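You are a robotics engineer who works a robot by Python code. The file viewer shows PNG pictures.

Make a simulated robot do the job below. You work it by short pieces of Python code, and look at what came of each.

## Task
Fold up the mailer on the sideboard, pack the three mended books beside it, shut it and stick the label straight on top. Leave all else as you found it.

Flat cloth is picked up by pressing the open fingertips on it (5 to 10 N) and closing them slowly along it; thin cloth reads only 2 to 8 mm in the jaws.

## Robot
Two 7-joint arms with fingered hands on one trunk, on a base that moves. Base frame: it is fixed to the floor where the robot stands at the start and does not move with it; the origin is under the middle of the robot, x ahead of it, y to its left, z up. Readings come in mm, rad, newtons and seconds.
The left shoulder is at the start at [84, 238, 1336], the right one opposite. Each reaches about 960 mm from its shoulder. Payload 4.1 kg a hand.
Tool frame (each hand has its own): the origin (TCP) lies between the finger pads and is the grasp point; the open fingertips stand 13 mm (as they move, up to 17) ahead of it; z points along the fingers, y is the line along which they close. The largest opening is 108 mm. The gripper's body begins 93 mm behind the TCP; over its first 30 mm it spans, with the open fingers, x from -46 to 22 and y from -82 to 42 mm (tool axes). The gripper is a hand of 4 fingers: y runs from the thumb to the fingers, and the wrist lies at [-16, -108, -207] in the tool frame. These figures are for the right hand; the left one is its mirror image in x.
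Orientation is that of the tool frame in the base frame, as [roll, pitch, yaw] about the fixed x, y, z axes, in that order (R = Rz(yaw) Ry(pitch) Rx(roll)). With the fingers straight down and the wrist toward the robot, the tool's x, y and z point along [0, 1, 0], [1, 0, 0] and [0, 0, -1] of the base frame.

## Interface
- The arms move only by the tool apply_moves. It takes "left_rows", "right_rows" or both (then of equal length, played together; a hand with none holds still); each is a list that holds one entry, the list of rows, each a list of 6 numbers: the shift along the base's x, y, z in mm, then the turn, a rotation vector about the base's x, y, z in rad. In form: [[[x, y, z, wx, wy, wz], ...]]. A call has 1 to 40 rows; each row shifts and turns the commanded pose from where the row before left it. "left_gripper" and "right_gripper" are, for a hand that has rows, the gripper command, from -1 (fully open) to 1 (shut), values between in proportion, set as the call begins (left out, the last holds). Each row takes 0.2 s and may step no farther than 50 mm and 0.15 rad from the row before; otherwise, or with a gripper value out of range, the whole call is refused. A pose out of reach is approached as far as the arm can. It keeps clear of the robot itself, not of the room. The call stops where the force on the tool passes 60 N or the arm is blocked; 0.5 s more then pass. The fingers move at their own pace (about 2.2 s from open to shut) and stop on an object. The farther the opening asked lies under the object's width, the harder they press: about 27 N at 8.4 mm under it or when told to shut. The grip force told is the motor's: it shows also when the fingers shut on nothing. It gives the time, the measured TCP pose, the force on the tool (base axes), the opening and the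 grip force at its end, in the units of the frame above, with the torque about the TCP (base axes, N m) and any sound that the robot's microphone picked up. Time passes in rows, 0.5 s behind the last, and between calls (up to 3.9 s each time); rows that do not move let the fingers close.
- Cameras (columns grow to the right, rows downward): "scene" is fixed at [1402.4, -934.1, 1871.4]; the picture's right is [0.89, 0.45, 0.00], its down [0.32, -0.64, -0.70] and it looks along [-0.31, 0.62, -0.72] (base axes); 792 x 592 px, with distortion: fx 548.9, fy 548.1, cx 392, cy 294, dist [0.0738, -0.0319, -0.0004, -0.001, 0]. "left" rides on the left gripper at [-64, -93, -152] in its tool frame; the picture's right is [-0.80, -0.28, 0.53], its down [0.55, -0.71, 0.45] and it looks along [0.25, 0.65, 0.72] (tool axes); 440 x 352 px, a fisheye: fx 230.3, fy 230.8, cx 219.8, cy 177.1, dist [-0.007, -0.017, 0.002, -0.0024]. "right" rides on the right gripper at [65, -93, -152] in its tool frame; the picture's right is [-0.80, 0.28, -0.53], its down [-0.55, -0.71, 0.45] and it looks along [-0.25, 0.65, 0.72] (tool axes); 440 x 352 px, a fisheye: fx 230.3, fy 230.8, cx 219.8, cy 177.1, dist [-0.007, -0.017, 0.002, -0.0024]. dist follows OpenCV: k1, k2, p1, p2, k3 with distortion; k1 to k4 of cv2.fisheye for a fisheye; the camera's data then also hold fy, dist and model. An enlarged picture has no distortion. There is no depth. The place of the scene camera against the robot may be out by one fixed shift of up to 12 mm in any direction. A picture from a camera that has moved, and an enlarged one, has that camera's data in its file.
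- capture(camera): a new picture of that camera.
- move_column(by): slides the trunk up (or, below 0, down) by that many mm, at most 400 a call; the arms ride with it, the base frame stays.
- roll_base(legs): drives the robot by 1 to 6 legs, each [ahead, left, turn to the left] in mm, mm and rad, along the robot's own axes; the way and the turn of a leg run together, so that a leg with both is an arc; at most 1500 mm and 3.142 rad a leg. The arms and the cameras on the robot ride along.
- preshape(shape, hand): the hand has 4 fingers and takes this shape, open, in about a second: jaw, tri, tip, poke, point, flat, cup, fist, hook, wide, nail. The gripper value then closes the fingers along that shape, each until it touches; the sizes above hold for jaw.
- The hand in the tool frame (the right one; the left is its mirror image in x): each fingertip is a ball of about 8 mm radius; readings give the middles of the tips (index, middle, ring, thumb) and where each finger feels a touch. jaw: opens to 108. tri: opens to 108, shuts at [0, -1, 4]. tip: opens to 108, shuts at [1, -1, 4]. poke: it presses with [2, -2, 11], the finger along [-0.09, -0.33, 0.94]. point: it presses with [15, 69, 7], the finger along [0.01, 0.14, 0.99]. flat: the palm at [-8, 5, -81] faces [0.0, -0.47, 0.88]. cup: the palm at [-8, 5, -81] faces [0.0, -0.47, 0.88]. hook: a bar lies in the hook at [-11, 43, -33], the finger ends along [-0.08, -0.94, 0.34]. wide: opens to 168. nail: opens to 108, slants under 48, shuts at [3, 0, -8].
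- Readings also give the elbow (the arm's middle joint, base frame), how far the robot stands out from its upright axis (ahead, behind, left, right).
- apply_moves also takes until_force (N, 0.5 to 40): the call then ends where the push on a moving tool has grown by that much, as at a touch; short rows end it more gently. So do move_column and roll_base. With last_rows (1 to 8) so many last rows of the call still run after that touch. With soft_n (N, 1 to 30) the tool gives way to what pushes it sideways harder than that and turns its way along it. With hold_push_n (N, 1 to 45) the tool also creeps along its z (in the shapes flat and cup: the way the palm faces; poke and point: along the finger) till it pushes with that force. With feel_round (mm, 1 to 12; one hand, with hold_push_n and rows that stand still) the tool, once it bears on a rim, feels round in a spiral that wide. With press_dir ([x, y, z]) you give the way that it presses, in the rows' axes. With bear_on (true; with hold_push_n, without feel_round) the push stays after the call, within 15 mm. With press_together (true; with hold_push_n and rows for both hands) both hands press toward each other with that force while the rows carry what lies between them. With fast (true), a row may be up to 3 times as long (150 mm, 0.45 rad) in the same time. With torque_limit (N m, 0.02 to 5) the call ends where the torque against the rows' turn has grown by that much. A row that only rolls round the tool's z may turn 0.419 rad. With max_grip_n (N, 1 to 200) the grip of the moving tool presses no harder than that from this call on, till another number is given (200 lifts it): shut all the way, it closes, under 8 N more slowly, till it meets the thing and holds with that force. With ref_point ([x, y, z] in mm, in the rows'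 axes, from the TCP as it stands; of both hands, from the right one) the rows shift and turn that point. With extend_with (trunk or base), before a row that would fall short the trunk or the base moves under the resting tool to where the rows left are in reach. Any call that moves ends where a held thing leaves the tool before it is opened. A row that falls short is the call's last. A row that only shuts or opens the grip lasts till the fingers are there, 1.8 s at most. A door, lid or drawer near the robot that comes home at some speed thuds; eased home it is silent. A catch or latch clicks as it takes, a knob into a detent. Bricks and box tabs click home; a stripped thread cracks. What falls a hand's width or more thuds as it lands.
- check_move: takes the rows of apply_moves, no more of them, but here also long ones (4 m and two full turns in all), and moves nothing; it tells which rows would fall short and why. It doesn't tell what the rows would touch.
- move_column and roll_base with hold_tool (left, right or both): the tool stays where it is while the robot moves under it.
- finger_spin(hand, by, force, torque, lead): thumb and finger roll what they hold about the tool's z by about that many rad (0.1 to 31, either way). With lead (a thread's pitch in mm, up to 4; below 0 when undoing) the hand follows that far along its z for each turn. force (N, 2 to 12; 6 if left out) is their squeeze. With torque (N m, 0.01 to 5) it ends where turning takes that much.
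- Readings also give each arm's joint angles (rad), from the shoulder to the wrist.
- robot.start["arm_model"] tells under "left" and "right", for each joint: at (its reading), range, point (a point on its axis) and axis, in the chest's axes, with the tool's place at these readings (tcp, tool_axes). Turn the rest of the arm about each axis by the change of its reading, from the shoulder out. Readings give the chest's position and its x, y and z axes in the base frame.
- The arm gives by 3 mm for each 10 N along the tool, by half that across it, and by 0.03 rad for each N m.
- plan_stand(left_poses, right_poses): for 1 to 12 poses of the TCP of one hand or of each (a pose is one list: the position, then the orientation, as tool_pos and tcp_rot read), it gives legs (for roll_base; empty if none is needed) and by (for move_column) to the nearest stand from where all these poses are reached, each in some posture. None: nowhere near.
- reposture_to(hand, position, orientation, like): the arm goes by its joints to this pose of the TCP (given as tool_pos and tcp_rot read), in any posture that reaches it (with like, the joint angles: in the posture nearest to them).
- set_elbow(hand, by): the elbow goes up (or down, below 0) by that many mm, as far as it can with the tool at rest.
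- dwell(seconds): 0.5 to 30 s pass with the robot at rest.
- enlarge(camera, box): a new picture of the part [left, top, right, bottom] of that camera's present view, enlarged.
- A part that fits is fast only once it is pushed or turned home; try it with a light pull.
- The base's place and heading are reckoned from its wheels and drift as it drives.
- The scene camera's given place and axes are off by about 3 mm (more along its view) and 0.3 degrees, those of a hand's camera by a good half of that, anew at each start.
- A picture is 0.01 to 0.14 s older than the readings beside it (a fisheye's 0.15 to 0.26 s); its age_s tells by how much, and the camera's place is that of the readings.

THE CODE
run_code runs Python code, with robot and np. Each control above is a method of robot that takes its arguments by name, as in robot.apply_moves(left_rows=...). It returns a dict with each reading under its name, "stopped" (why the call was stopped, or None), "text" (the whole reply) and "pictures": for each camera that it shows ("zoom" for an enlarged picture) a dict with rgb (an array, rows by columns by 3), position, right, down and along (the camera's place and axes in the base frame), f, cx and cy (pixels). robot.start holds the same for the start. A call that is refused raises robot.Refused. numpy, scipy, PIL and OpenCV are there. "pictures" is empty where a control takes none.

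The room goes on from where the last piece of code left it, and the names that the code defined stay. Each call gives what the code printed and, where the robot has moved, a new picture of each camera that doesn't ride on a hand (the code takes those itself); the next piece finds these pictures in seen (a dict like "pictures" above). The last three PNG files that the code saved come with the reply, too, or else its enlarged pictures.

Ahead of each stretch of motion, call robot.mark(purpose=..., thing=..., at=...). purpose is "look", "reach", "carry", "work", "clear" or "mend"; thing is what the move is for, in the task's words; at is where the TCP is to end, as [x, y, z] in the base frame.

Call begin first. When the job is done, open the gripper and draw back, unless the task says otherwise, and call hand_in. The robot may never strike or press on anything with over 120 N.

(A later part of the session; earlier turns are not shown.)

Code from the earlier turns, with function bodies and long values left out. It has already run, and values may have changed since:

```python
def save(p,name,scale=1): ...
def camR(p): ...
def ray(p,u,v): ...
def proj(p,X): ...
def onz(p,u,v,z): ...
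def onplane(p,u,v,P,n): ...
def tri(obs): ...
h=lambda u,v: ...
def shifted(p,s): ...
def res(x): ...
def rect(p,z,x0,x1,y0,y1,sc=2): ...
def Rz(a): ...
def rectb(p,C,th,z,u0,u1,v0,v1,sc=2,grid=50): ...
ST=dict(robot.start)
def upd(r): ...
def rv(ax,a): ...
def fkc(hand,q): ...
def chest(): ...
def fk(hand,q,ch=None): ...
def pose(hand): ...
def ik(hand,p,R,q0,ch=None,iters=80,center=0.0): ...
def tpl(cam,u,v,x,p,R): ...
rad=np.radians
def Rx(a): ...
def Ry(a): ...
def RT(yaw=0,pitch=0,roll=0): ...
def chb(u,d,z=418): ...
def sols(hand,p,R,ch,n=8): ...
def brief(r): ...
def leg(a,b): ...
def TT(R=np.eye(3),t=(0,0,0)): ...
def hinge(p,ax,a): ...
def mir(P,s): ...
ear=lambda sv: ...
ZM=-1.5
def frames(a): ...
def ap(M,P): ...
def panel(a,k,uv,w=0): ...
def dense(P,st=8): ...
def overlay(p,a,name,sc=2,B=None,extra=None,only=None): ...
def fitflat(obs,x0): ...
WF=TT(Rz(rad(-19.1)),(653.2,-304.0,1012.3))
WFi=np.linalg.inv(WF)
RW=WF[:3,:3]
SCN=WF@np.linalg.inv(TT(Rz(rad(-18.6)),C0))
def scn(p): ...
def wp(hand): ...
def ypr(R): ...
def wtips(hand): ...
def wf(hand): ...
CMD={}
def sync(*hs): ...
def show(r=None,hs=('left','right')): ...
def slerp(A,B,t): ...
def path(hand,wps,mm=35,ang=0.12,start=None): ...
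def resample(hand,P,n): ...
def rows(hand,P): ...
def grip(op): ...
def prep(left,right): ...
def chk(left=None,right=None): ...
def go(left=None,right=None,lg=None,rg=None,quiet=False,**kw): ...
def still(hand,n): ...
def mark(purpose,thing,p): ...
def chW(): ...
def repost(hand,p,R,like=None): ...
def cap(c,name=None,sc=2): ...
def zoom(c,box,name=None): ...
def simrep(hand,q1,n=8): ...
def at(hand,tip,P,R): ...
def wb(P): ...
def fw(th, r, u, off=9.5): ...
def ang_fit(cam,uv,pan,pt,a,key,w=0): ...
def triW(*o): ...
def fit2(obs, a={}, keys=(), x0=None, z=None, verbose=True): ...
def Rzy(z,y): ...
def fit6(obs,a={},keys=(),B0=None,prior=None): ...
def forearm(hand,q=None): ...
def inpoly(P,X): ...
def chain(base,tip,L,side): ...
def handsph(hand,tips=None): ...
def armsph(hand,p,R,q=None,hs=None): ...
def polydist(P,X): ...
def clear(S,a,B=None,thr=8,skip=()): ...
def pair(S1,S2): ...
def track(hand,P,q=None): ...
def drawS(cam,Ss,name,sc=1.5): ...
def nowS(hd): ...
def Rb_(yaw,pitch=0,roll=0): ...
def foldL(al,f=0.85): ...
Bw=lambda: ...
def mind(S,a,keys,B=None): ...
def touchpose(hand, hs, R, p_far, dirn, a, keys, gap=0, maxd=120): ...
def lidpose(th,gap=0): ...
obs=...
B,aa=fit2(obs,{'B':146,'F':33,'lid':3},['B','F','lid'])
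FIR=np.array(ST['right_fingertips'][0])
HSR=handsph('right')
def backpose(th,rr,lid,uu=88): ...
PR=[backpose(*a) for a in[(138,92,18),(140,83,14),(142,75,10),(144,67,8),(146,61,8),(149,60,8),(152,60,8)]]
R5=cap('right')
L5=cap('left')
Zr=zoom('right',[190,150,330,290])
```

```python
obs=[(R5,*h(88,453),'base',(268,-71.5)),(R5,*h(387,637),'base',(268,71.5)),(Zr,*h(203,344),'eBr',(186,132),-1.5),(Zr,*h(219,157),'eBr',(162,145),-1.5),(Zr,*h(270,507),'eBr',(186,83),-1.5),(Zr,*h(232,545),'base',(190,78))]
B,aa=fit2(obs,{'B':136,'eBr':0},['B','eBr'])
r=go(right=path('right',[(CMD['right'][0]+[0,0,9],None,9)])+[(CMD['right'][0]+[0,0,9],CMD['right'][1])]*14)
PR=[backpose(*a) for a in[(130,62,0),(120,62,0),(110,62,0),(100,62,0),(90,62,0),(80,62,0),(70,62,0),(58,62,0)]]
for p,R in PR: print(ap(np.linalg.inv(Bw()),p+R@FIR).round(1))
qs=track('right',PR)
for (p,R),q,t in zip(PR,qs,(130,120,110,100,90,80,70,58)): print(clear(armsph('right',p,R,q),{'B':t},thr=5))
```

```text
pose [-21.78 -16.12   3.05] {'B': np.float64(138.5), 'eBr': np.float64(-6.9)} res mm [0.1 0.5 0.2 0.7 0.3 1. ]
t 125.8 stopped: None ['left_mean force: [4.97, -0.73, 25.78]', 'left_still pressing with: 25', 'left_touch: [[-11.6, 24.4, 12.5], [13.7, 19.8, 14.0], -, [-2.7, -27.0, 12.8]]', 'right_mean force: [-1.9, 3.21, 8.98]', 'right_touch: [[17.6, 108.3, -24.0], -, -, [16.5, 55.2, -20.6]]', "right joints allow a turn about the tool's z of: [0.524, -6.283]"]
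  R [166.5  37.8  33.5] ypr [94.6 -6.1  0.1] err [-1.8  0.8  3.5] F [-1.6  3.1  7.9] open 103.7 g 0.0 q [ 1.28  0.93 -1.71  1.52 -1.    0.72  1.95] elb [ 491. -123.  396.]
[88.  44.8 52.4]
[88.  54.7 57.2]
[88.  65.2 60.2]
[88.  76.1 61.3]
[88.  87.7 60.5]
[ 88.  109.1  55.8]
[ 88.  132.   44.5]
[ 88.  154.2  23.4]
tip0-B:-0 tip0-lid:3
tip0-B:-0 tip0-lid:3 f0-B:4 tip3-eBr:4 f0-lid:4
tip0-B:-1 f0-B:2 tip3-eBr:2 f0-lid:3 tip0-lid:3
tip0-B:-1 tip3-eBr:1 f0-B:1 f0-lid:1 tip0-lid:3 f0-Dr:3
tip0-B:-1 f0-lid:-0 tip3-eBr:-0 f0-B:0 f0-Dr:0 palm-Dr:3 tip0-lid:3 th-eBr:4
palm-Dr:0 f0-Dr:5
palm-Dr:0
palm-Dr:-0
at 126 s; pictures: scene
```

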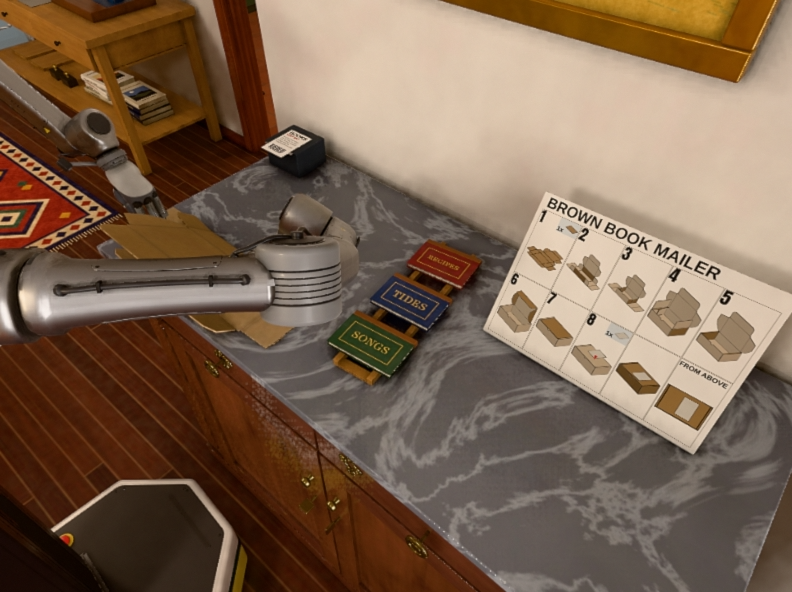

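```python
BX=WF@TT(Rz(rad(3.5)),(-22,-18,0.5))
def backpose2(th,rr,uu,pitch,gap=0):
    R=Rb_(92,pitch); er=np.array([0,np.cos(rad(th)),np.sin(rad(th))]); en=np.array([0,np.sin(rad(th)),-np.cos(rad(th))])
    p=at('right',FIR,wb(np.array([uu,77,ZM])+er*rr+en*40),R)
    return touchpose('right',HSR,R,p,-Bw()[:3,:3]@en,{'B':th},['B','lid','Dr','eBr'],gap),R
A_=[(130,62,90,-6),(120,62,95,-5),(110,60,102,-3),(100,58,112,-1),(90,56,125,0),(80,54,140,0),(70,52,155,0),(58,50,165,0)]
PR=[backpose2(*a) for a in A_]
qs=track('right',PR)
for (p,R),q,t in zip(PR,qs,A_): print(ap(np.linalg.inv(Bw()),p+R@FIR).round(1),clear(armsph('right',p,R,q),{'B':t[0]},thr=5))
r=go(right=PR+[PR[-1]]*2)
R5=cap('right'); overlay(R5,{'B':75,'F':35},'R4.png'); L5=cap('left'); overlay(L5,{'B':75,'F':35},'L5.png')
```

```text
[90.  44.8 52.4] tip0-B:-0 tip0-lid:3
[95.  54.7 57.2] tip0-B:-0 tip0-lid:3 tip3-eBr:3 f0-B:4 f0-lid:4
[102.   65.9  58.3] tip0-B:-1 tip3-eBr:1 f0-B:2 f0-eBr:3 f0-lid:3 f0-Dr:4 tip0-lid:5 tip0-eBr:5 th-eBr:5
[112.   76.8  57.4] tip0-B:-1 tip0-eBr:-1 tip3-eBr:-0 f0-eBr:1 f0-B:2 th-eBr:3 f0-Dr:4
[125.   87.7  54.5] tip0-eBr:-1 tip3-eBr:-0 f0-eBr:-0 th-eBr:3 tip0-B:5
[140.   98.   49.6] f0-eBr:-2 tip0-eBr:0 tip3-eBr:1
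[155.  107.6  42.7] f0-eBr:-2 tip0-eBr:2
[165.  116.8  32.6] f0-eBr:-2 tip0-eBr:4
t 129.0 stopped: None ['left_mean force: [2.71, -0.79, 25.17]', 'left_still pressing with: 25', 'left_touch: [[-12.1, 23.0, 12.7], [13.6, 20.7, 13.2], -, [-1.9, -26.6, 12.9]]', 'right_mean force: [0.26, 0.21, -0.02]', "right joints allow a turn about the tool's z of: [1.047, -6.283]"]
  R [238.8 130.3   6.3] ypr [95.2 -1.1  0.2] err [ 0.7 -0.1 -0.8] F [0.5 0.2 0.8] open 103.7 g 0.0 q [ 1.13  0.85 -1.56  1.04 -0.77  0.98  1.49] elb [ 478. -123.  338.]
at 129 s; pictures: scene, R4.png, L5.png
```

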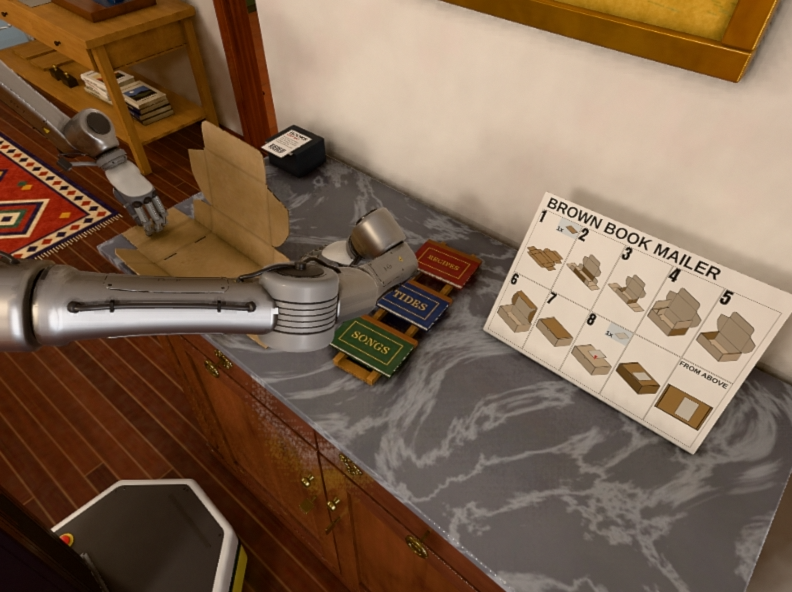

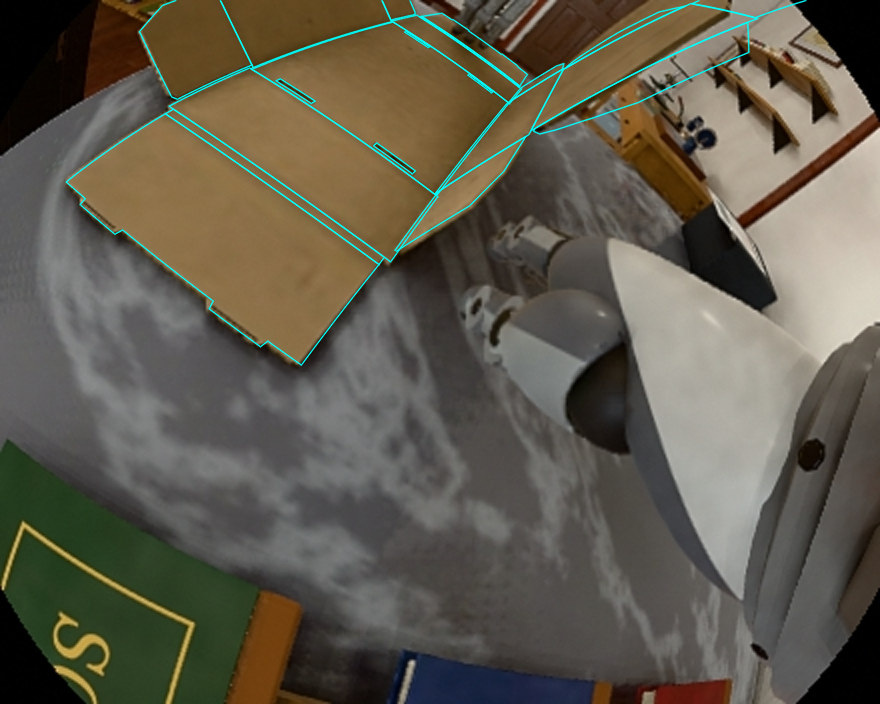

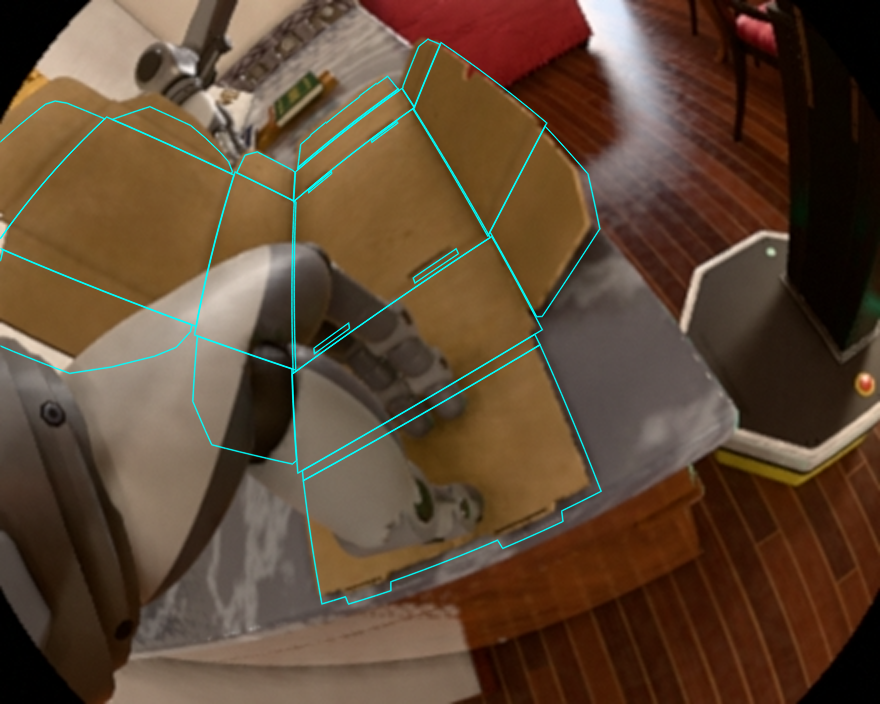

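```python
obs=[(R5,*h(67,181),'base',(268,-71.5)),(R5,*h(301,363),'base',(268,71.5)),(R5,*h(394,159),'base',(110,41)),(R5,*h(295,91),'base',(110,-41)),(R5,*h(533,131),'B',(110,150),-1.5),(R5,*h(470,208),'eBr',(186,132),-1.5),(R5,*h(139,33),'eFr',(186,-132))]
BX,AA=fit2(obs,{'B':75,'F':35,'lid':7},['B','F'])
def pushpose(hand,hs,tip,R,a,key,uv,keys=None,far=35,gap=0):
    # put 'tip' on the outer face of panel 'key' at blank point uv, as near as the hand's shape allows
    M=Bw()@frames(a)[key]; n=-M[:3,2]; P=ap(M,[uv[0],uv[1],-3])
    return touchpose(hand,hs,R,at(hand,tip,P+n*far,R),-n,a,keys or [key],gap),R
HSR=handsph('right'); FIR=np.array(ST['right_fingertips'][0]); FTR=np.array(ST['right_fingertips'][1])
seq=[]
for ps in np.arange(0,146,12.):
    wall=np.interp(ps,[0,30,70,100,140],[76,86,84,77,72]); a={**AA,'B':wall,'eBr':ps}
    R=Rb_(np.interp(ps,[0,50,90,140],[92,88,70,48]),0)
    seq.append((pushpose('right',HSR,FIR,R,a,'eBr',(113.5+np.interp(ps,[0,60,140],[50,52,64]),77+np.interp(ps,[0,140],[32,30]))),a))
qs=track('right',[s[0] for s in seq])
for ((p,R),a),q in zip(seq,qs): print(a['eBr'],ap(np.linalg.inv(Bw()),p+R@FIR).round(),q,clear(armsph('right',p,R,q),a,thr=6))
chk(None,[s[0] for s in seq])
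for F in (90,110,125,138): print(F,clear(nowS('left'),{**AA,'F':F},B=WF@TT(np.eye(3),(5,4,0))@WFi@BX,thr=12,skip=('tip0','tip1','tip2','tip3')))
```

```text
pose [-22.39 -17.31   3.37] {'B': np.float64(75.9), 'F': np.float64(33.1)} res mm [0.2 0.6 0.8 0.7 2.1 0.6 0.4]
0.0 [164.  99.  26.] [ 1.09  0.86 -1.53  1.08 -0.78  0.97  1.48] f0-eBr:0 tip0-eBr:4
12.0 [165.  82.  30.] [ 1.07  0.92 -1.51  1.18 -0.82  0.92  1.54] tip0-eBr:0 f0-eBr:1
24.0 [164.  69.  31.] [ 1.06  0.95 -1.5   1.26 -0.85  0.89  1.58] tip0-eBr:-0 f0-eBr:3
36.0 [161.  57.  32.] [ 1.04  0.98 -1.49  1.32 -0.88  0.85  1.63] tip0-eBr:-0 f0-eBr:4
48.0 [155.  48.  32.] [ 1.04  1.   -1.49  1.38 -0.91  0.82  1.68] tip0-eBr:-0 f0-eBr:5
60.0 [148.  40.  33.] [ 1.03  1.04 -1.5   1.48 -0.96  0.72  1.81] tip0-eBr:-0 f0-eBr:5
72.0 [140.  33.  35.] [ 1.04  1.08 -1.54  1.58 -1.03  0.6   1.97] tip0-eBr:0 tip1-eBr:3 f0-eBr:6
84.0 [129.  28.  38.] [ 1.08  1.1  -1.61  1.67 -1.11  0.49  2.16] tip1-eBr:-0 tip0-eBr:0
96.0 [121.  26.  41.] [ 1.17  1.11 -1.72  1.74 -1.22  0.37  2.4 ] tip1-eBr:0 tip0-eBr:3
108.0 [111.  25.  43.] [ 1.32  1.09 -1.9   1.81 -1.41  0.23  2.75] tip1-eBr:-0
120.0 [100.  25.  44.] [ 1.65  0.9  -2.44  1.89 -1.03 -0.19  2.66] tip1-eBr:0
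132.0 [89. 26. 45.] [ 1.64  0.89 -2.47  2.01 -0.59 -0.35  2.29] tip1-eBr:0
144.0 [77. 30. 45.] [ 1.6   0.89 -2.41  2.07 -0.36 -0.45  2.09] tip1-eBr:-0
check 13 rows: every row is in reach
right fingertips at the last pose, as now bent (base frame): [[710.0, -304.0, 1054.0], [726.0, -281.0, 1048.0], [751.0, -278.0, 1053.0], [736.0, -348.0, 1058.0]]
90 f1-Il:6 f1-Rl:7 f0-Il:7 f1-table:8 f0-Rl:9 f0-table:9 th-Il:10 f1-Sl:10 f2-Il:11 th-table:12
110 f1-Il:6 f1-Rl:7 f0-Il:7 f1-table:8 f0-Rl:9 f0-table:9 th-Il:10 f1-Sl:10 f2-Il:11 th-table:12 f0-eFl:12
125 f0-eFl:1 f1-Il:6 f1-Rl:7 f0-Il:7 f1-table:8 f0-Rl:9 f0-table:9 th-Il:10 f1-Sl:10 f2-Il:11 th-table:12
138 f0-eFl:-4 f1-Il:6 f1-Rl:7 f0-Il:7 f1-eFl:8 f1-table:8 f0-Rl:9 f0-table:9 th-Il:10 f1-Sl:10 f2-Il:11 th-table:12
at 129 s; pictures: scene
```

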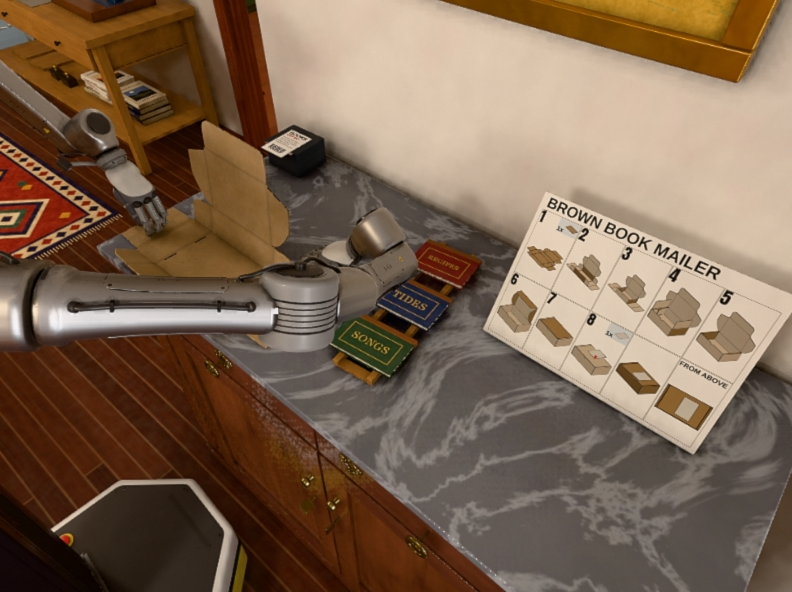

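```python
def earB(ps,gap=0):
    wall=np.interp(ps,[0,30,70,100,140],[76,86,84,77,72]); a={**AA,'B':wall,'eBr':ps}
    R=Rb_(np.interp(ps,[0,50,90,140],[92,90,80,66]),0)
    return pushpose('right',HSR,FIR,R,a,'eBr',(113.5+np.interp(ps,[0,60,140],[50,54,72]),77+np.interp(ps,[0,140],[32,30])),gap=gap)
PR=[earB(ps) for ps in np.arange(0,145,9.)]
mark('work','mailer',PR[-1][0])
r=go(right=PR+[PR[-1]]*3); print(ap(np.linalg.inv(Bw()),wtips('right')))
R5=cap('right'); overlay(R5,{**AA,'B':72,'eBr':144},'R4.png'); L5=cap('left'); overlay(L5,{**AA,'B':72,'eBr':144},'L5.png')
```

```text
t 133.5 stopped: None ['left_mean force: [1.69, -0.96, 25.39]', 'left_still pressing with: 25', 'left_touch: [[-11.8, 23.4, 12.4], [13.8, 20.4, 13.2], -, [-1.9, -26.5, 13.3]]', 'right_mean force: [0.65, -0.54, -0.07]', 'right_touch: [-, -, [-40.2, 113.8, -24.6], -]', "right joints allow a turn about the tool's z of: [0.0, -6.283]"]
  R [154.3 -16.   21.5] ypr [69.  -1.2  0.2] err [1.4 0.8 0. ] F [ 0.5 -0.   0.3] open 103.7 g 0.1 q [ 1.49  0.96 -2.1   1.8  -1.28  0.13  2.72] elb [ 486. -118.  457.]
[[ 75.44  22.47  45.39]
 [ 76.26  48.43  39.38]
 [ 94.54  66.08  45.69]
 [121.68   0.43  49.9 ]]
at 133 s; pictures: scene, R4.png, L5.png
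```

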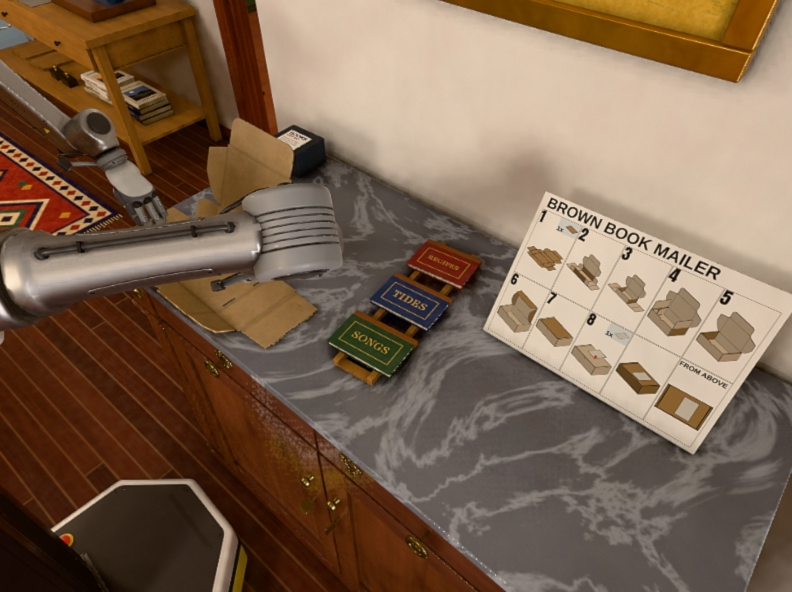

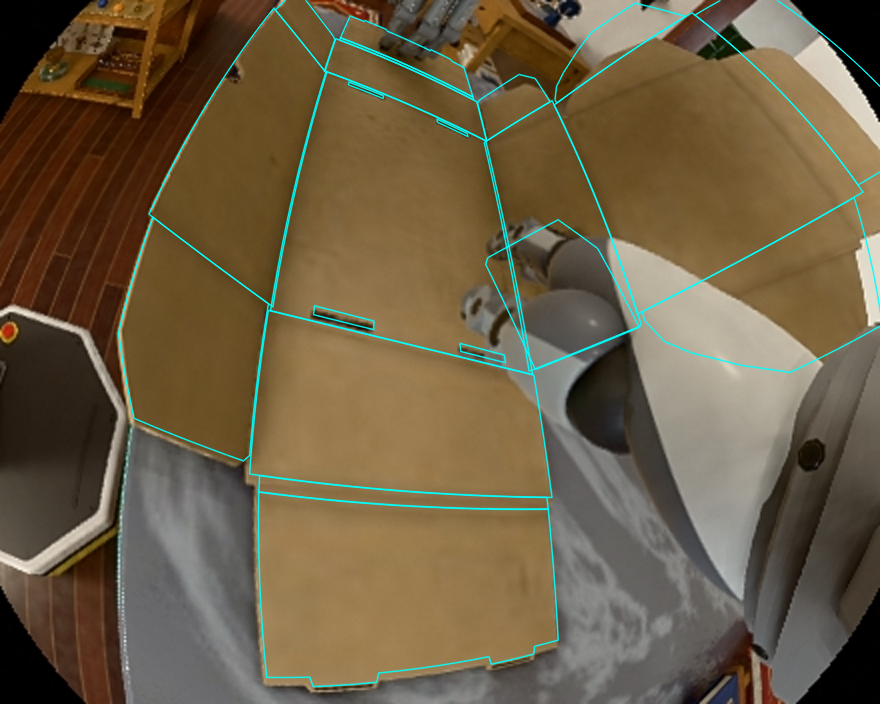

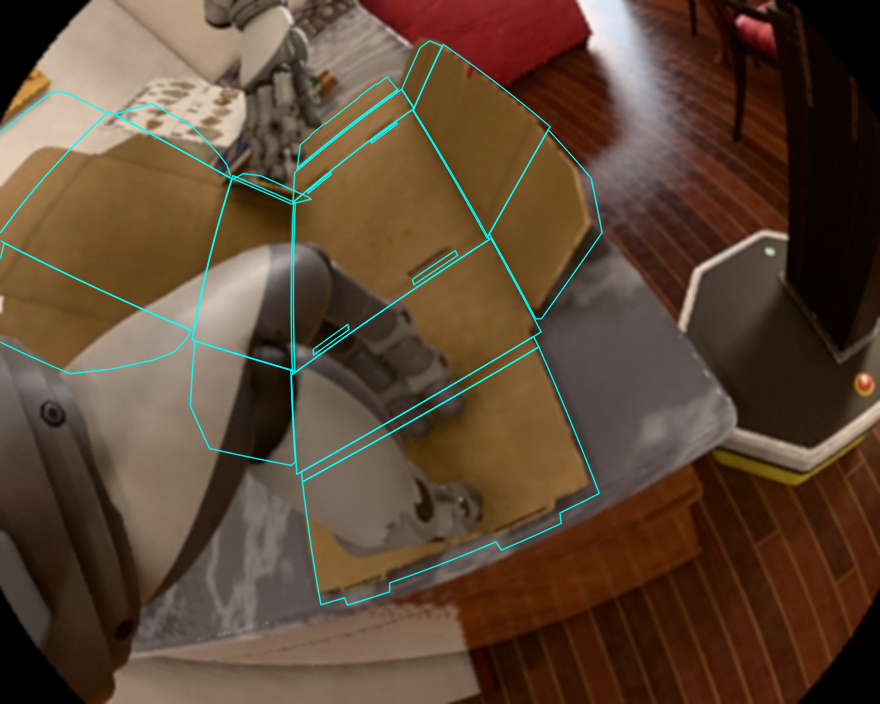

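```python
zoom('left',[90,50,190,130],'a.png'); Zr=zoom('right',[220,80,340,200],'b.png')
obs=[(R5,*h(264,683),'base',(268,-71.5)),(R5,*h(557,645),'base',(268,71.5)),(R5,*h(343,320),'base',(110,-41)),(R5,*h(366,91),'base',(-110,-41)),(R5,*h(553,106),'B',(-110,150)),(R5,*h(863,240),'lid',(106,296)),(R5,*h(655,39),'Dl',(-170,271))]
fit2(obs,{**AA,'B':62,'lid':7},['B','lid']);
```

```text
pose [-19.88 -16.22   2.79] {'B': np.float64(71.5), 'lid': np.float64(-9.2)} res mm [1.1 0.9 0.6 1.7 2.5 5.8 4.5]
at 133 s; pictures: a.png, b.png
```

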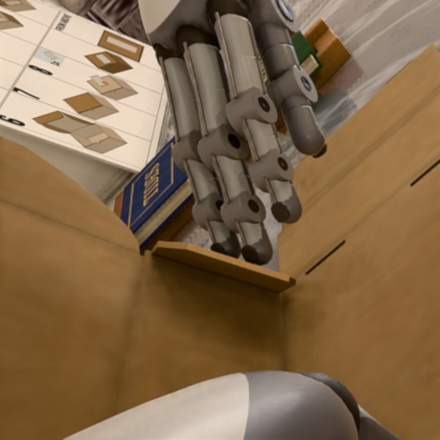

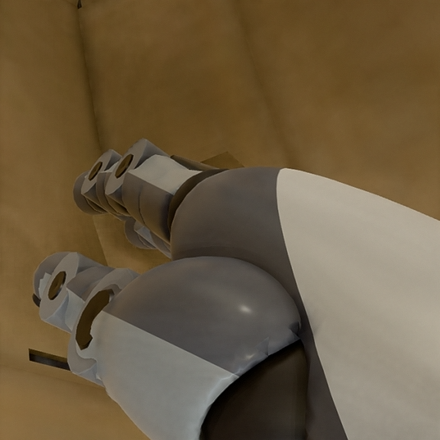

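```python
PR=[earB(ps,g) for ps,g in[(128,0),(112,0),(96,0),(80,2),(68,8)]]
PR+=path('right',[(PR[-1][0]+[40,-20,8],PR[-1][1])],start=PR[-1])
r=go(right=PR+[PR[-1]])
R5=cap('right'); overlay(R5,{**AA,'B':72,'eBr':80},'R4.png'); L5=cap('left'); overlay(L5,{**AA,'B':72,'eBr':80},'L5.png')
```

```text
t 135.6 stopped: None ['left_still pressing with: 25', 'left_touch: [[-12.1, 23.8, 12.2], -, -, [-1.3, -26.1, 13.6]]', "right joints allow a turn about the tool's z of: [0.524, -6.283]"]
  R [270.7  18.1  13.9] ypr [88.2 -1.3  0.1] err [-0.   0.1 -1.2] F [ 0.  -0.7  0.2] open 103.7 g 0.0 q [ 1.06  1.15 -1.59  1.56 -0.89  0.69  1.71] elb [ 566. -197.  377.]
at 136 s; pictures: scene, R4.png, L5.png
```

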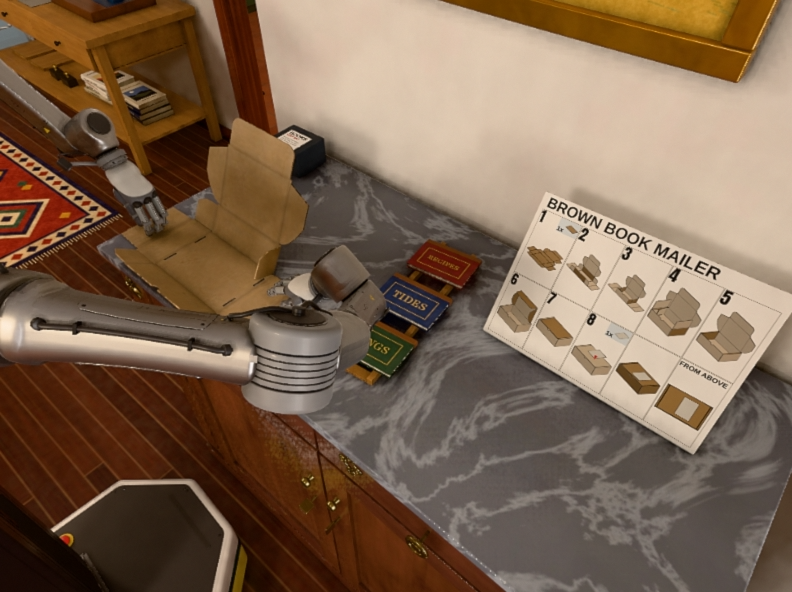

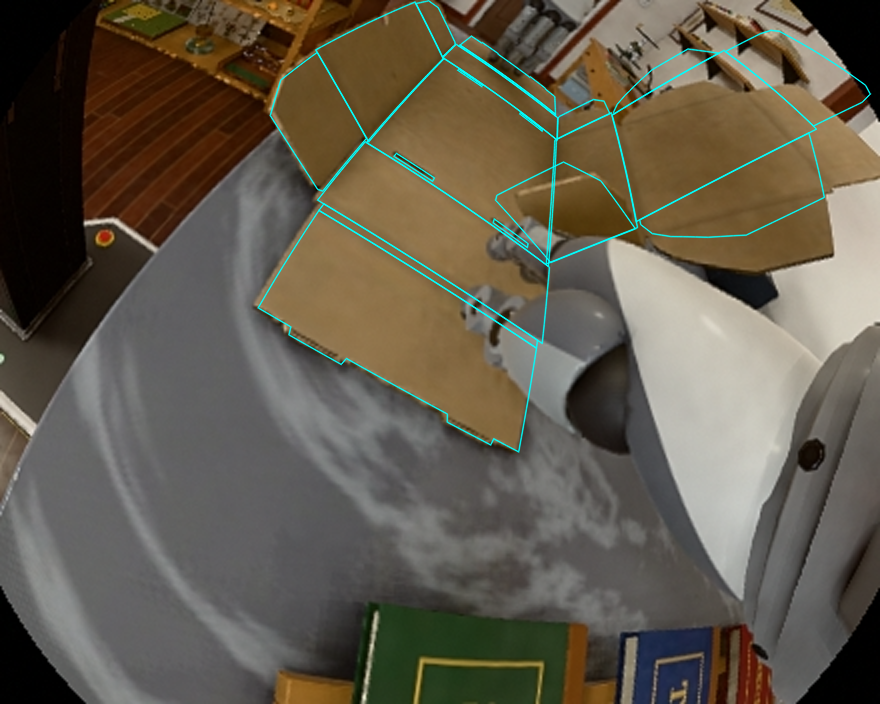

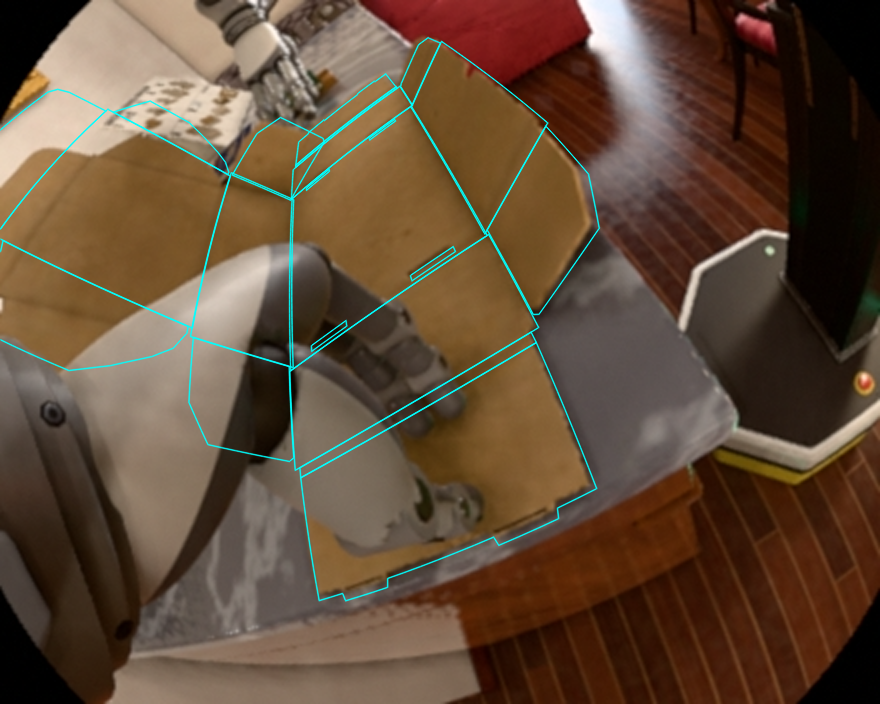

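```python
Z=zoom('scene',[140,110,340,330],'a.png')
obs=[(R5,*h(256,304),'base',(268,-71.5)),(R5,*h(519,451),'base',(268,71.5)),(R5,*h(413,168),'base',(110,-41)),(R5,*h(271,111),'eFr',(186,-132)),(R5,*h(645,235),'B',(110,150)),(R5,*h(833,254),'Dr',(170,271),-1.5),(R5,*h(766,271),'Dr',(170,217),-1.5),(R5,*h(517,191),'eBr',(186,83),-1.5),(R5,*h(594,175),'eBr',(186,132),-1.5)]
BX,AA=fit2(obs,{**AA,'B':62,'lid':3,'eBr':75},['B','lid','eBr','F'])
overlay(Z,AA,'a.png',1.4); overlay(R5,AA,'R4.png')
```

```text
pose [-23.12 -15.96   3.02] {'B': np.float64(61.5), 'lid': np.float64(5.5), 'eBr': np.float64(77.7), 'F': np.float64(33.7)} res mm [1.2 0.6 1.8 1.7 3.7 0.7 6.7 1.7 2.1]
at 136 s; pictures: a.png, R4.png
```

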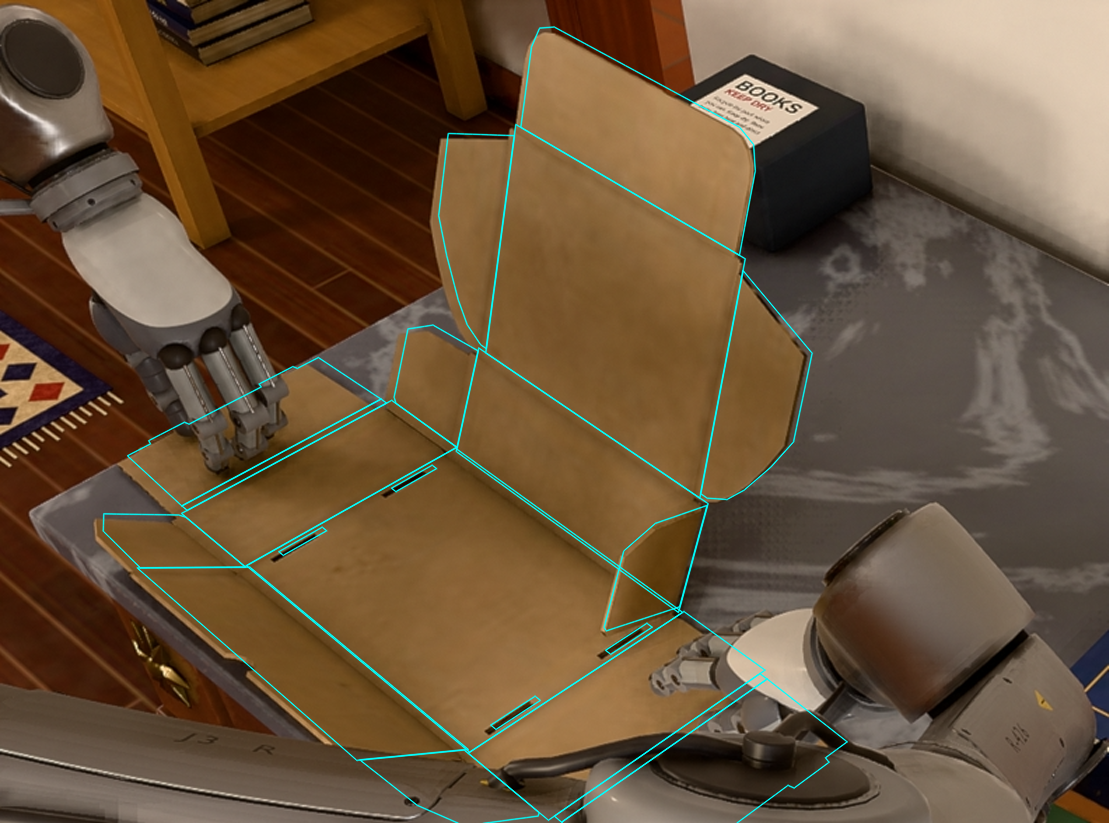

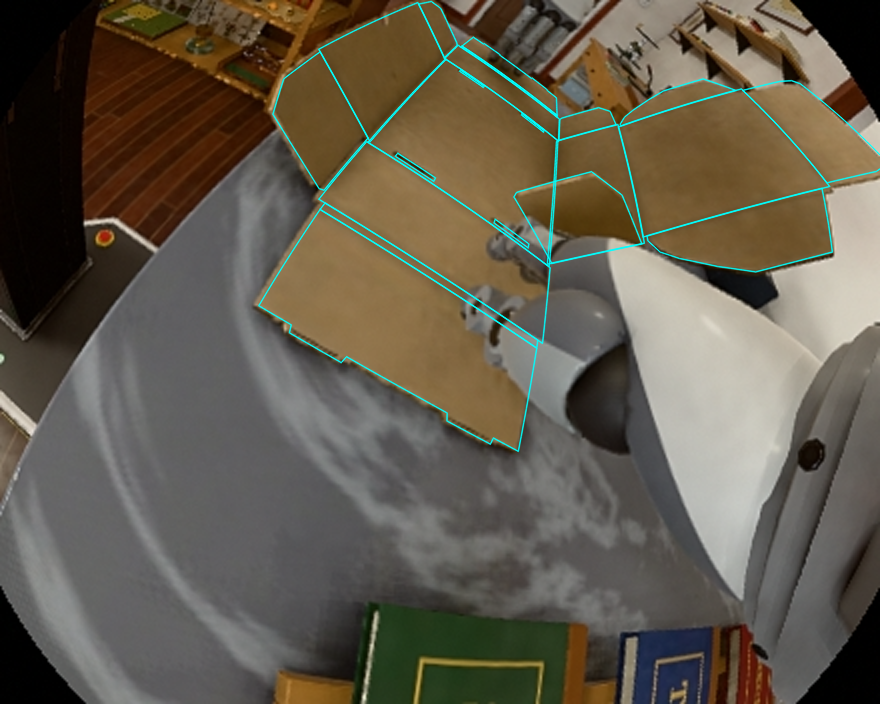

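```python
SCN=TT(np.eye(3),RW@np.array([1,4.5,0]))@SCN
HSR=handsph('right'); FRR=np.array(ST['right_fingertips'][2]); FTR=np.array(ST['right_fingertips'][1]); FIR=np.array(ST['right_fingertips'][0])
def frontW(th,gap=0):
    R=Rb_(np.interp(th,[33,90,138],[50,50,55]),np.interp(th,[33,80,138],[27,18,5]))
    return pushpose('right',HSR,FRR,R,{**AA,'F':th},'F',(np.interp(th,[33,90],[-15,-35]),-77-np.interp(th,[33,60,138],[62,56,58])),keys=['F','eFr'],gap=gap)
p0,R0_=frontW(33,5)
P1=path('right',[(at('right',FTR,wb((170,-70,85)),Rb_(75,8)),Rb_(75,8)),(at('right',FTR,wb((90,-165,75)),Rb_(58,20)),Rb_(58,20)),(p0+Bw()[:3,:3]@[25,-42,8],R0_),(p0,R0_,20)])
ths=np.arange(38,139,8.33); P2=[frontW(t) for t in ths]
qs=track('right',P1+P2)
for (p,R),q,t in zip(P1+P2,qs,[33]*len(P1)+list(ths)): print(round(t),ap(np.linalg.inv(Bw()),p+R@FRR).round(),q,clear(armsph('right',p,R,q),{**AA,'F':t},thr=7))
chk(None,P1+P2)
```

```text
33 [189.  33.  53.] [ 0.99  1.22 -1.55  1.67 -0.88  0.63  1.72] 
33 [187.   5.  65.] [ 0.94  1.29 -1.54  1.8  -0.9   0.55  1.77] 
33 [185. -23.  77.] [ 0.89  1.36 -1.53  1.92 -0.92  0.46  1.81] 
33 [184. -51.  89.] [ 0.84  1.43 -1.52  2.03 -0.94  0.37  1.83] 
33 [168. -70.  87.] [ 0.8   1.43 -1.56  2.11 -1.01  0.22  1.9 ] 
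33 [153. -90.  85.] [ 0.83  1.41 -1.69  2.18 -1.08  0.04  1.97] 
33 [ 138. -110.   83.] [ 0.88  1.37 -1.87  2.25 -1.06 -0.18  1.93] 
33 [ 124. -130.   80.] [ 0.8   1.32 -1.91  2.31 -1.01 -0.36  1.81] 
33 [ 110. -151.   77.] [ 0.67  1.26 -1.89  2.35 -1.   -0.5   1.72] 
33 [  85. -158.   65.] [ 0.56  1.15 -1.85  2.33 -0.97 -0.6   1.62] 
33 [  60. -165.   53.] [ 0.46  1.04 -1.8   2.29 -0.96 -0.67  1.55] 
33 [  35. -172.   40.] [ 0.37  0.93 -1.75  2.24 -0.98 -0.72  1.5 ] 
33 [  10. -179.   28.] [ 0.28  0.83 -1.7   2.17 -1.01 -0.75  1.47] 
33 [   2. -165.   25.] [ 0.27  0.8  -1.66  2.15 -0.96 -0.72  1.43] 
33 [  -7. -151.   22.] [ 0.27  0.78 -1.62  2.13 -0.91 -0.7   1.39] 
33 [ -15. -137.   20.] [ 0.27  0.75 -1.59  2.11 -0.87 -0.69  1.36] tip2-F:5
38 [ -17. -131.   28.] [ 0.29  0.74 -1.59  2.15 -0.79 -0.72  1.29] tip2-F:0 f2-F:3
46 [ -20. -125.   34.] [ 0.32  0.74 -1.6   2.19 -0.7  -0.77  1.22] tip2-F:0 f2-F:4
55 [ -23. -118.   39.] [ 0.35  0.73 -1.6   2.22 -0.61 -0.82  1.17] tip2-F:0 f2-F:4
63 [ -26. -111.   44.] [ 0.37  0.72 -1.59  2.26 -0.53 -0.87  1.12] tip2-F:0 f2-F:5
71 [ -28. -105.   49.] [ 0.4   0.7  -1.59  2.28 -0.45 -0.92  1.08] tip2-F:0 f2-F:5
80 [-31. -97.  52.] [ 0.43  0.69 -1.58  2.31 -0.38 -0.97  1.05] tip2-F:0 f2-F:6
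88 [-34. -89.  55.] [ 0.47  0.68 -1.57  2.33 -0.3  -1.02  1.02] tip2-F:-0 f2-F:6
96 [-35. -81.  56.] [ 0.51  0.68 -1.55  2.34 -0.22 -1.04  0.99] tip2-F:-0 f2-F:7
105 [-35. -72.  56.] [ 0.55  0.68 -1.54  2.35 -0.14 -1.06  0.97] tip2-F:0 f2-F:7
113 [-35. -64.  55.] [ 0.59  0.69 -1.53  2.35 -0.06 -1.07  0.95] tip2-F:-0
121 [-35. -56.  53.] [ 0.63  0.69 -1.52  2.35  0.02 -1.07  0.93] tip2-F:0
130 [-35. -48.  49.] [ 0.66  0.69 -1.51  2.34  0.09 -1.07  0.91] tip2-F:-0
138 [-35. -41.  45.] [ 0.7   0.7  -1.5   2.33  0.16 -1.07  0.89] tip2-F:-0 tip1-F:5
check 29 rows: every row is in reach
right fingertips at the last pose, as now bent (base frame): [[547.0, -371.0, 1055.0], [559.0, -347.0, 1050.0], [583.0, -340.0, 1054.0], [578.0, -412.0, 1055.0]]
at 136 s; pictures: scene
```

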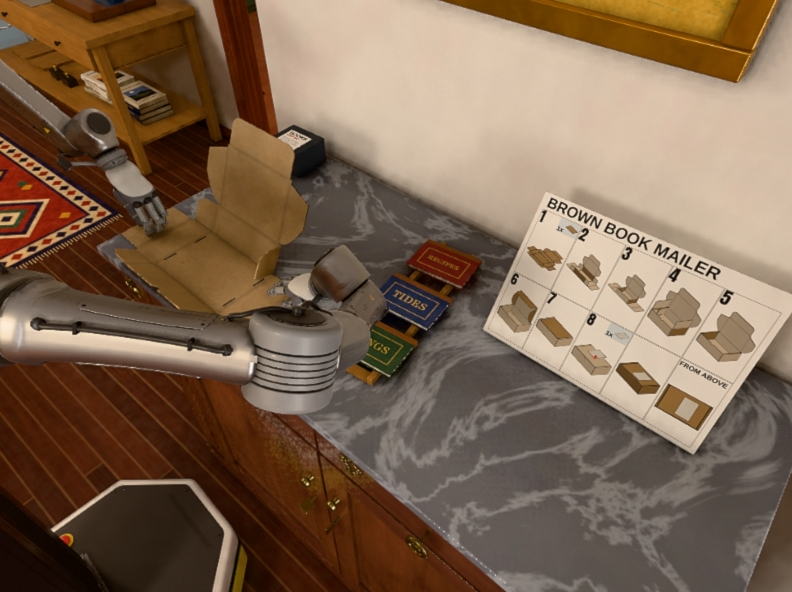

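```python
def frontW(th,gap=0):
    R=Rb_(np.interp(th,[33,90,138],[50,50,55]),np.interp(th,[33,80,138],[27,18,5]))
    return pushpose('right',HSR,FRR,R,{**AA,'F':th},'F',(np.interp(th,[33,90],[-26,-40]),-77-np.interp(th,[33,60,138],[61,56,58])),keys=['F','eFr'],gap=gap)
p0,R0_=frontW(33,5)
P1=path('right',[(at('right',FTR,wb((170,-70,85)),Rb_(75,8)),Rb_(75,8)),(at('right',FTR,wb((90,-165,75)),Rb_(58,20)),Rb_(58,20)),(p0+Bw()[:3,:3]@[25,-42,8],R0_),(p0,R0_,20)])
mark('work','mailer',frontW(140)[0])
P2=[frontW(t) for t in np.arange(38,141,8.5)]
r=go(right=P1+P2+[P2[-1]]*4); print(ap(np.linalg.inv(Bw()),wtips('right')))
R5=cap('right'); overlay(R5,{**AA,'F':138},'R4.png'); L5=cap('left'); overlay(L5,{**AA,'F':138},'L5.png')
```

```text
t 142.9 stopped: None ['left_mean force: [2.5, 0.08, 25.36]', 'left_still pressing with: 25', 'left_touch: [[-11.9, 23.1, 13.0], [13.9, 21.1, 12.9], -, [-2.2, -26.9, 12.5]]', 'right_mean force: [-0.79, -3.1, 1.41]', 'right_touch: [-, -, [-41.5, 116.6, -28.5], -]', "right joints allow a turn about the tool's z of: [1.222, -3.491]"]
  R [   8.7 -141.1    8.8] ypr [58.2  4.1  0. ] err [-0.4  0.2 -0.3] F [-0.2 -3.1  2.3] open 103.7 g 0.0 q [ 1.2   0.68 -2.01  2.29 -0.03 -0.93  1.51] elb [ 423. -100.  325.]
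[[ -65.95  -79.42   43.27]
 [ -60.57  -52.09   36.55]
 [ -41.41  -36.43   47.1 ]
 [ -24.69 -109.14   42.03]]
at 143 s; pictures: scene, R4.png, L5.png
```

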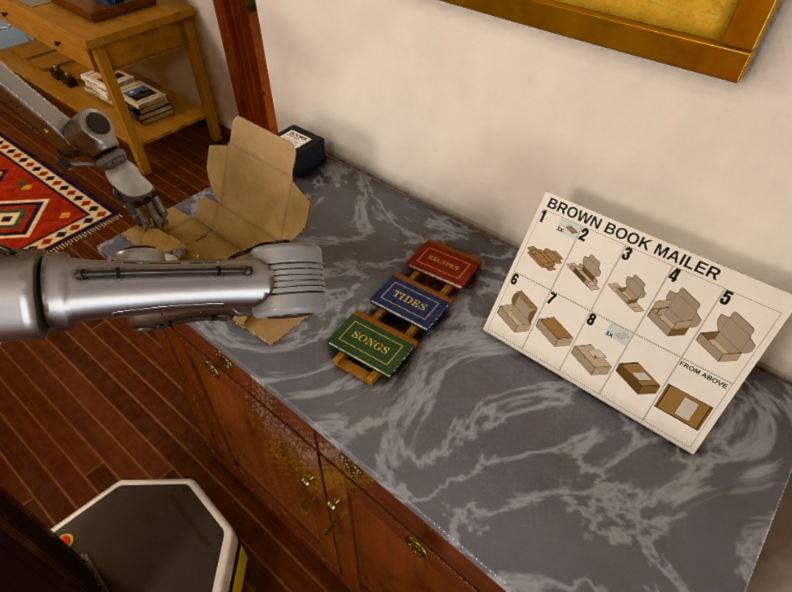

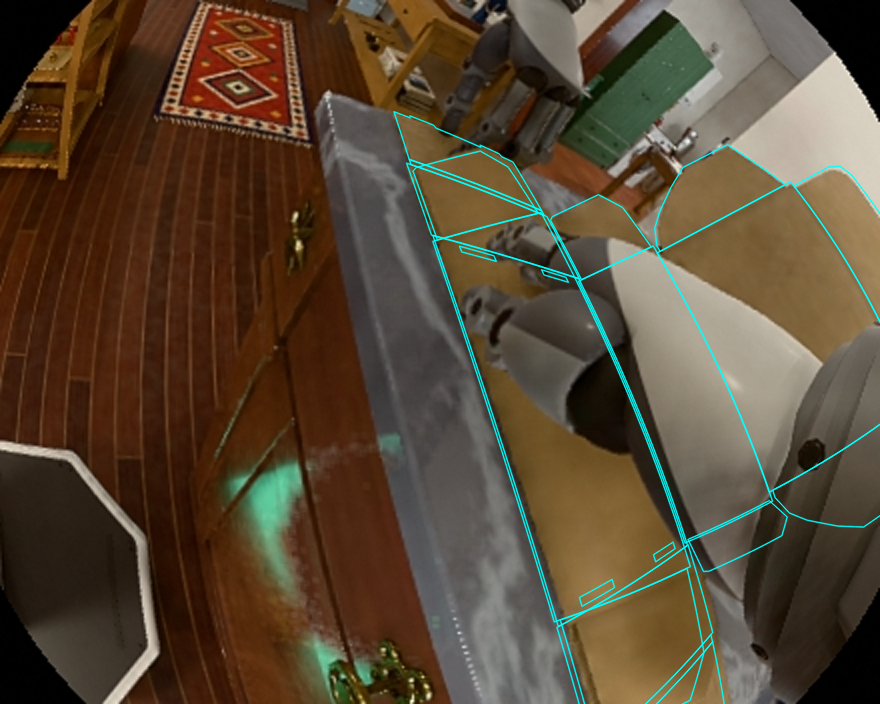

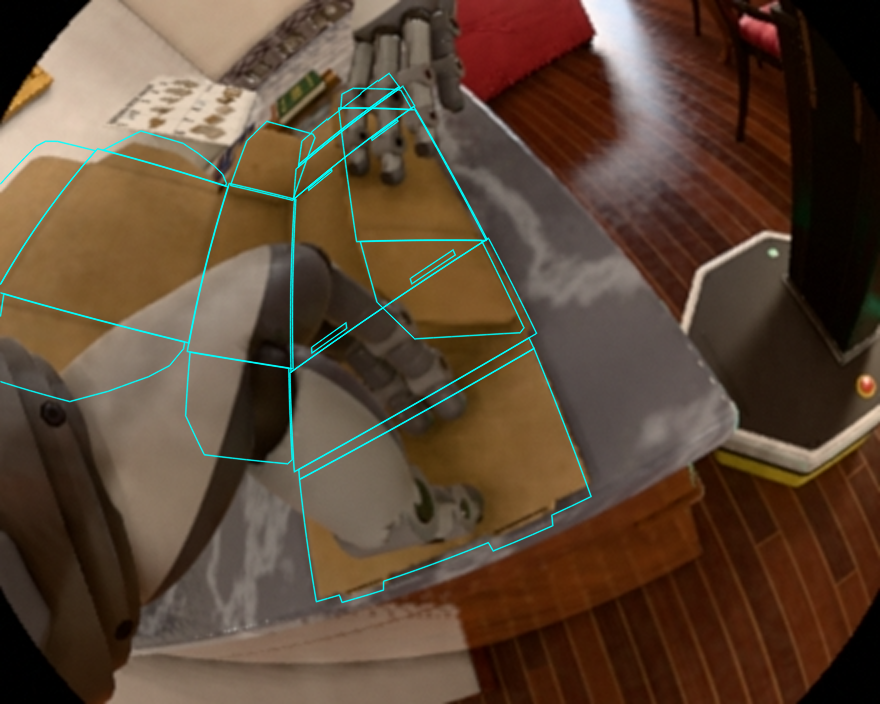

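```python
P2=[frontW(t) for t in (143,146,149,152)]
r=go(right=P2,until_force=4); print(ap(np.linalg.inv(Bw()),wtips('right')))
r=go(right=still('right',4))
L5=cap('left'); overlay(L5,{**AA,'F':145},'L5.png')
P3=[frontW(t) for t in (130,115,100,85,72)]+[frontW(66,8)]
r=go(right=P3+[P3[-1]])
R5=cap('right'); overlay(R5,{**AA,'F':78},'R4.png'); L6=cap('left'); overlay(L6,{**AA,'F':78},'L6.png')
```

```text
t 144.1 stopped: stopped in row 4 (right hand): the force on the tool changed by as much as was asked; the commanded pose now lies on the row's line, as far along as the tool got ['left_still pressing with: 25', 'left_touch: [[-11.4, 23.4, 12.6], -, -, [-2.3, -26.6, 12.2]]', 'right_touch: [-, -, [-39.6, 112.0, -25.7], -]', "right joints allow a turn about the tool's z of: [1.222, -3.491]", "stopped in row 4 (right hand): the force on the tool changed by as much as was asked; the commanded pose now lies on the row's line, as far along as the tool got"]
  R [   7.4 -137.2    8.5] ypr [58.4  5.2 -0.5] err [0. 0. 0.] F [-0.  -1.7  3.3] open 103.7 g 0.0 q [ 1.18  0.68 -2.    2.28 -0.06 -0.92  1.5 ] elb [ 428. -101.  317.]
[[ -66.77  -76.5    44.88]
 [ -61.58  -49.02   38.62]
 [ -41.51  -35.02   46.67]
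 [ -25.41 -106.01   42.61]]
t 145.4 stopped: None ['left_mean force: [2.17, 0.68, 25.23]', 'left_still pressing with: 25', 'left_touch: [[-11.9, 22.9, 12.8], [13.4, 18.9, 13.3], -, [-1.9, -27.1, 12.7]]', 'right_mean force: [-1.1, -1.42, 5.1]', 'right_touch: [-, -, [-39.0, 110.9, -22.9], -]', "right joints allow a turn about the tool's z of: [1.222, -3.491]"]
  R [   7.2 -139.     8.6] ypr [58.3  4.9 -0.2] err [-0.2 -1.8  0.1] F [-0.5 -2.6  5.5] open 103.7 g 0.1 q [ 1.19  0.69 -2.    2.28 -0.05 -0.92  1.5 ] elb [ 426. -103.  324.]
t 148.0 stopped: None ['left_still pressing with: 25', 'left_touch: [[-12.5, 23.3, 11.9], [14.0, 21.0, 13.7], -, [-1.6, -25.8, 13.1]]', "right joints allow a turn about the tool's z of: [1.92, -3.491]"]
  R [   2.  -217.1  -21.6] ypr [52.4 19.   1. ] err [ 1.3 -1.1 -2.9] F [ 0.1  0.3 -0.5] open 103.7 g 0.0 q [ 0.82  0.65 -2.04  2.25 -0.61 -1.1   1.62] elb [ 451. -179.  206.]
at 148 s; pictures: scene, L5.png, R4.png, L6.png
```

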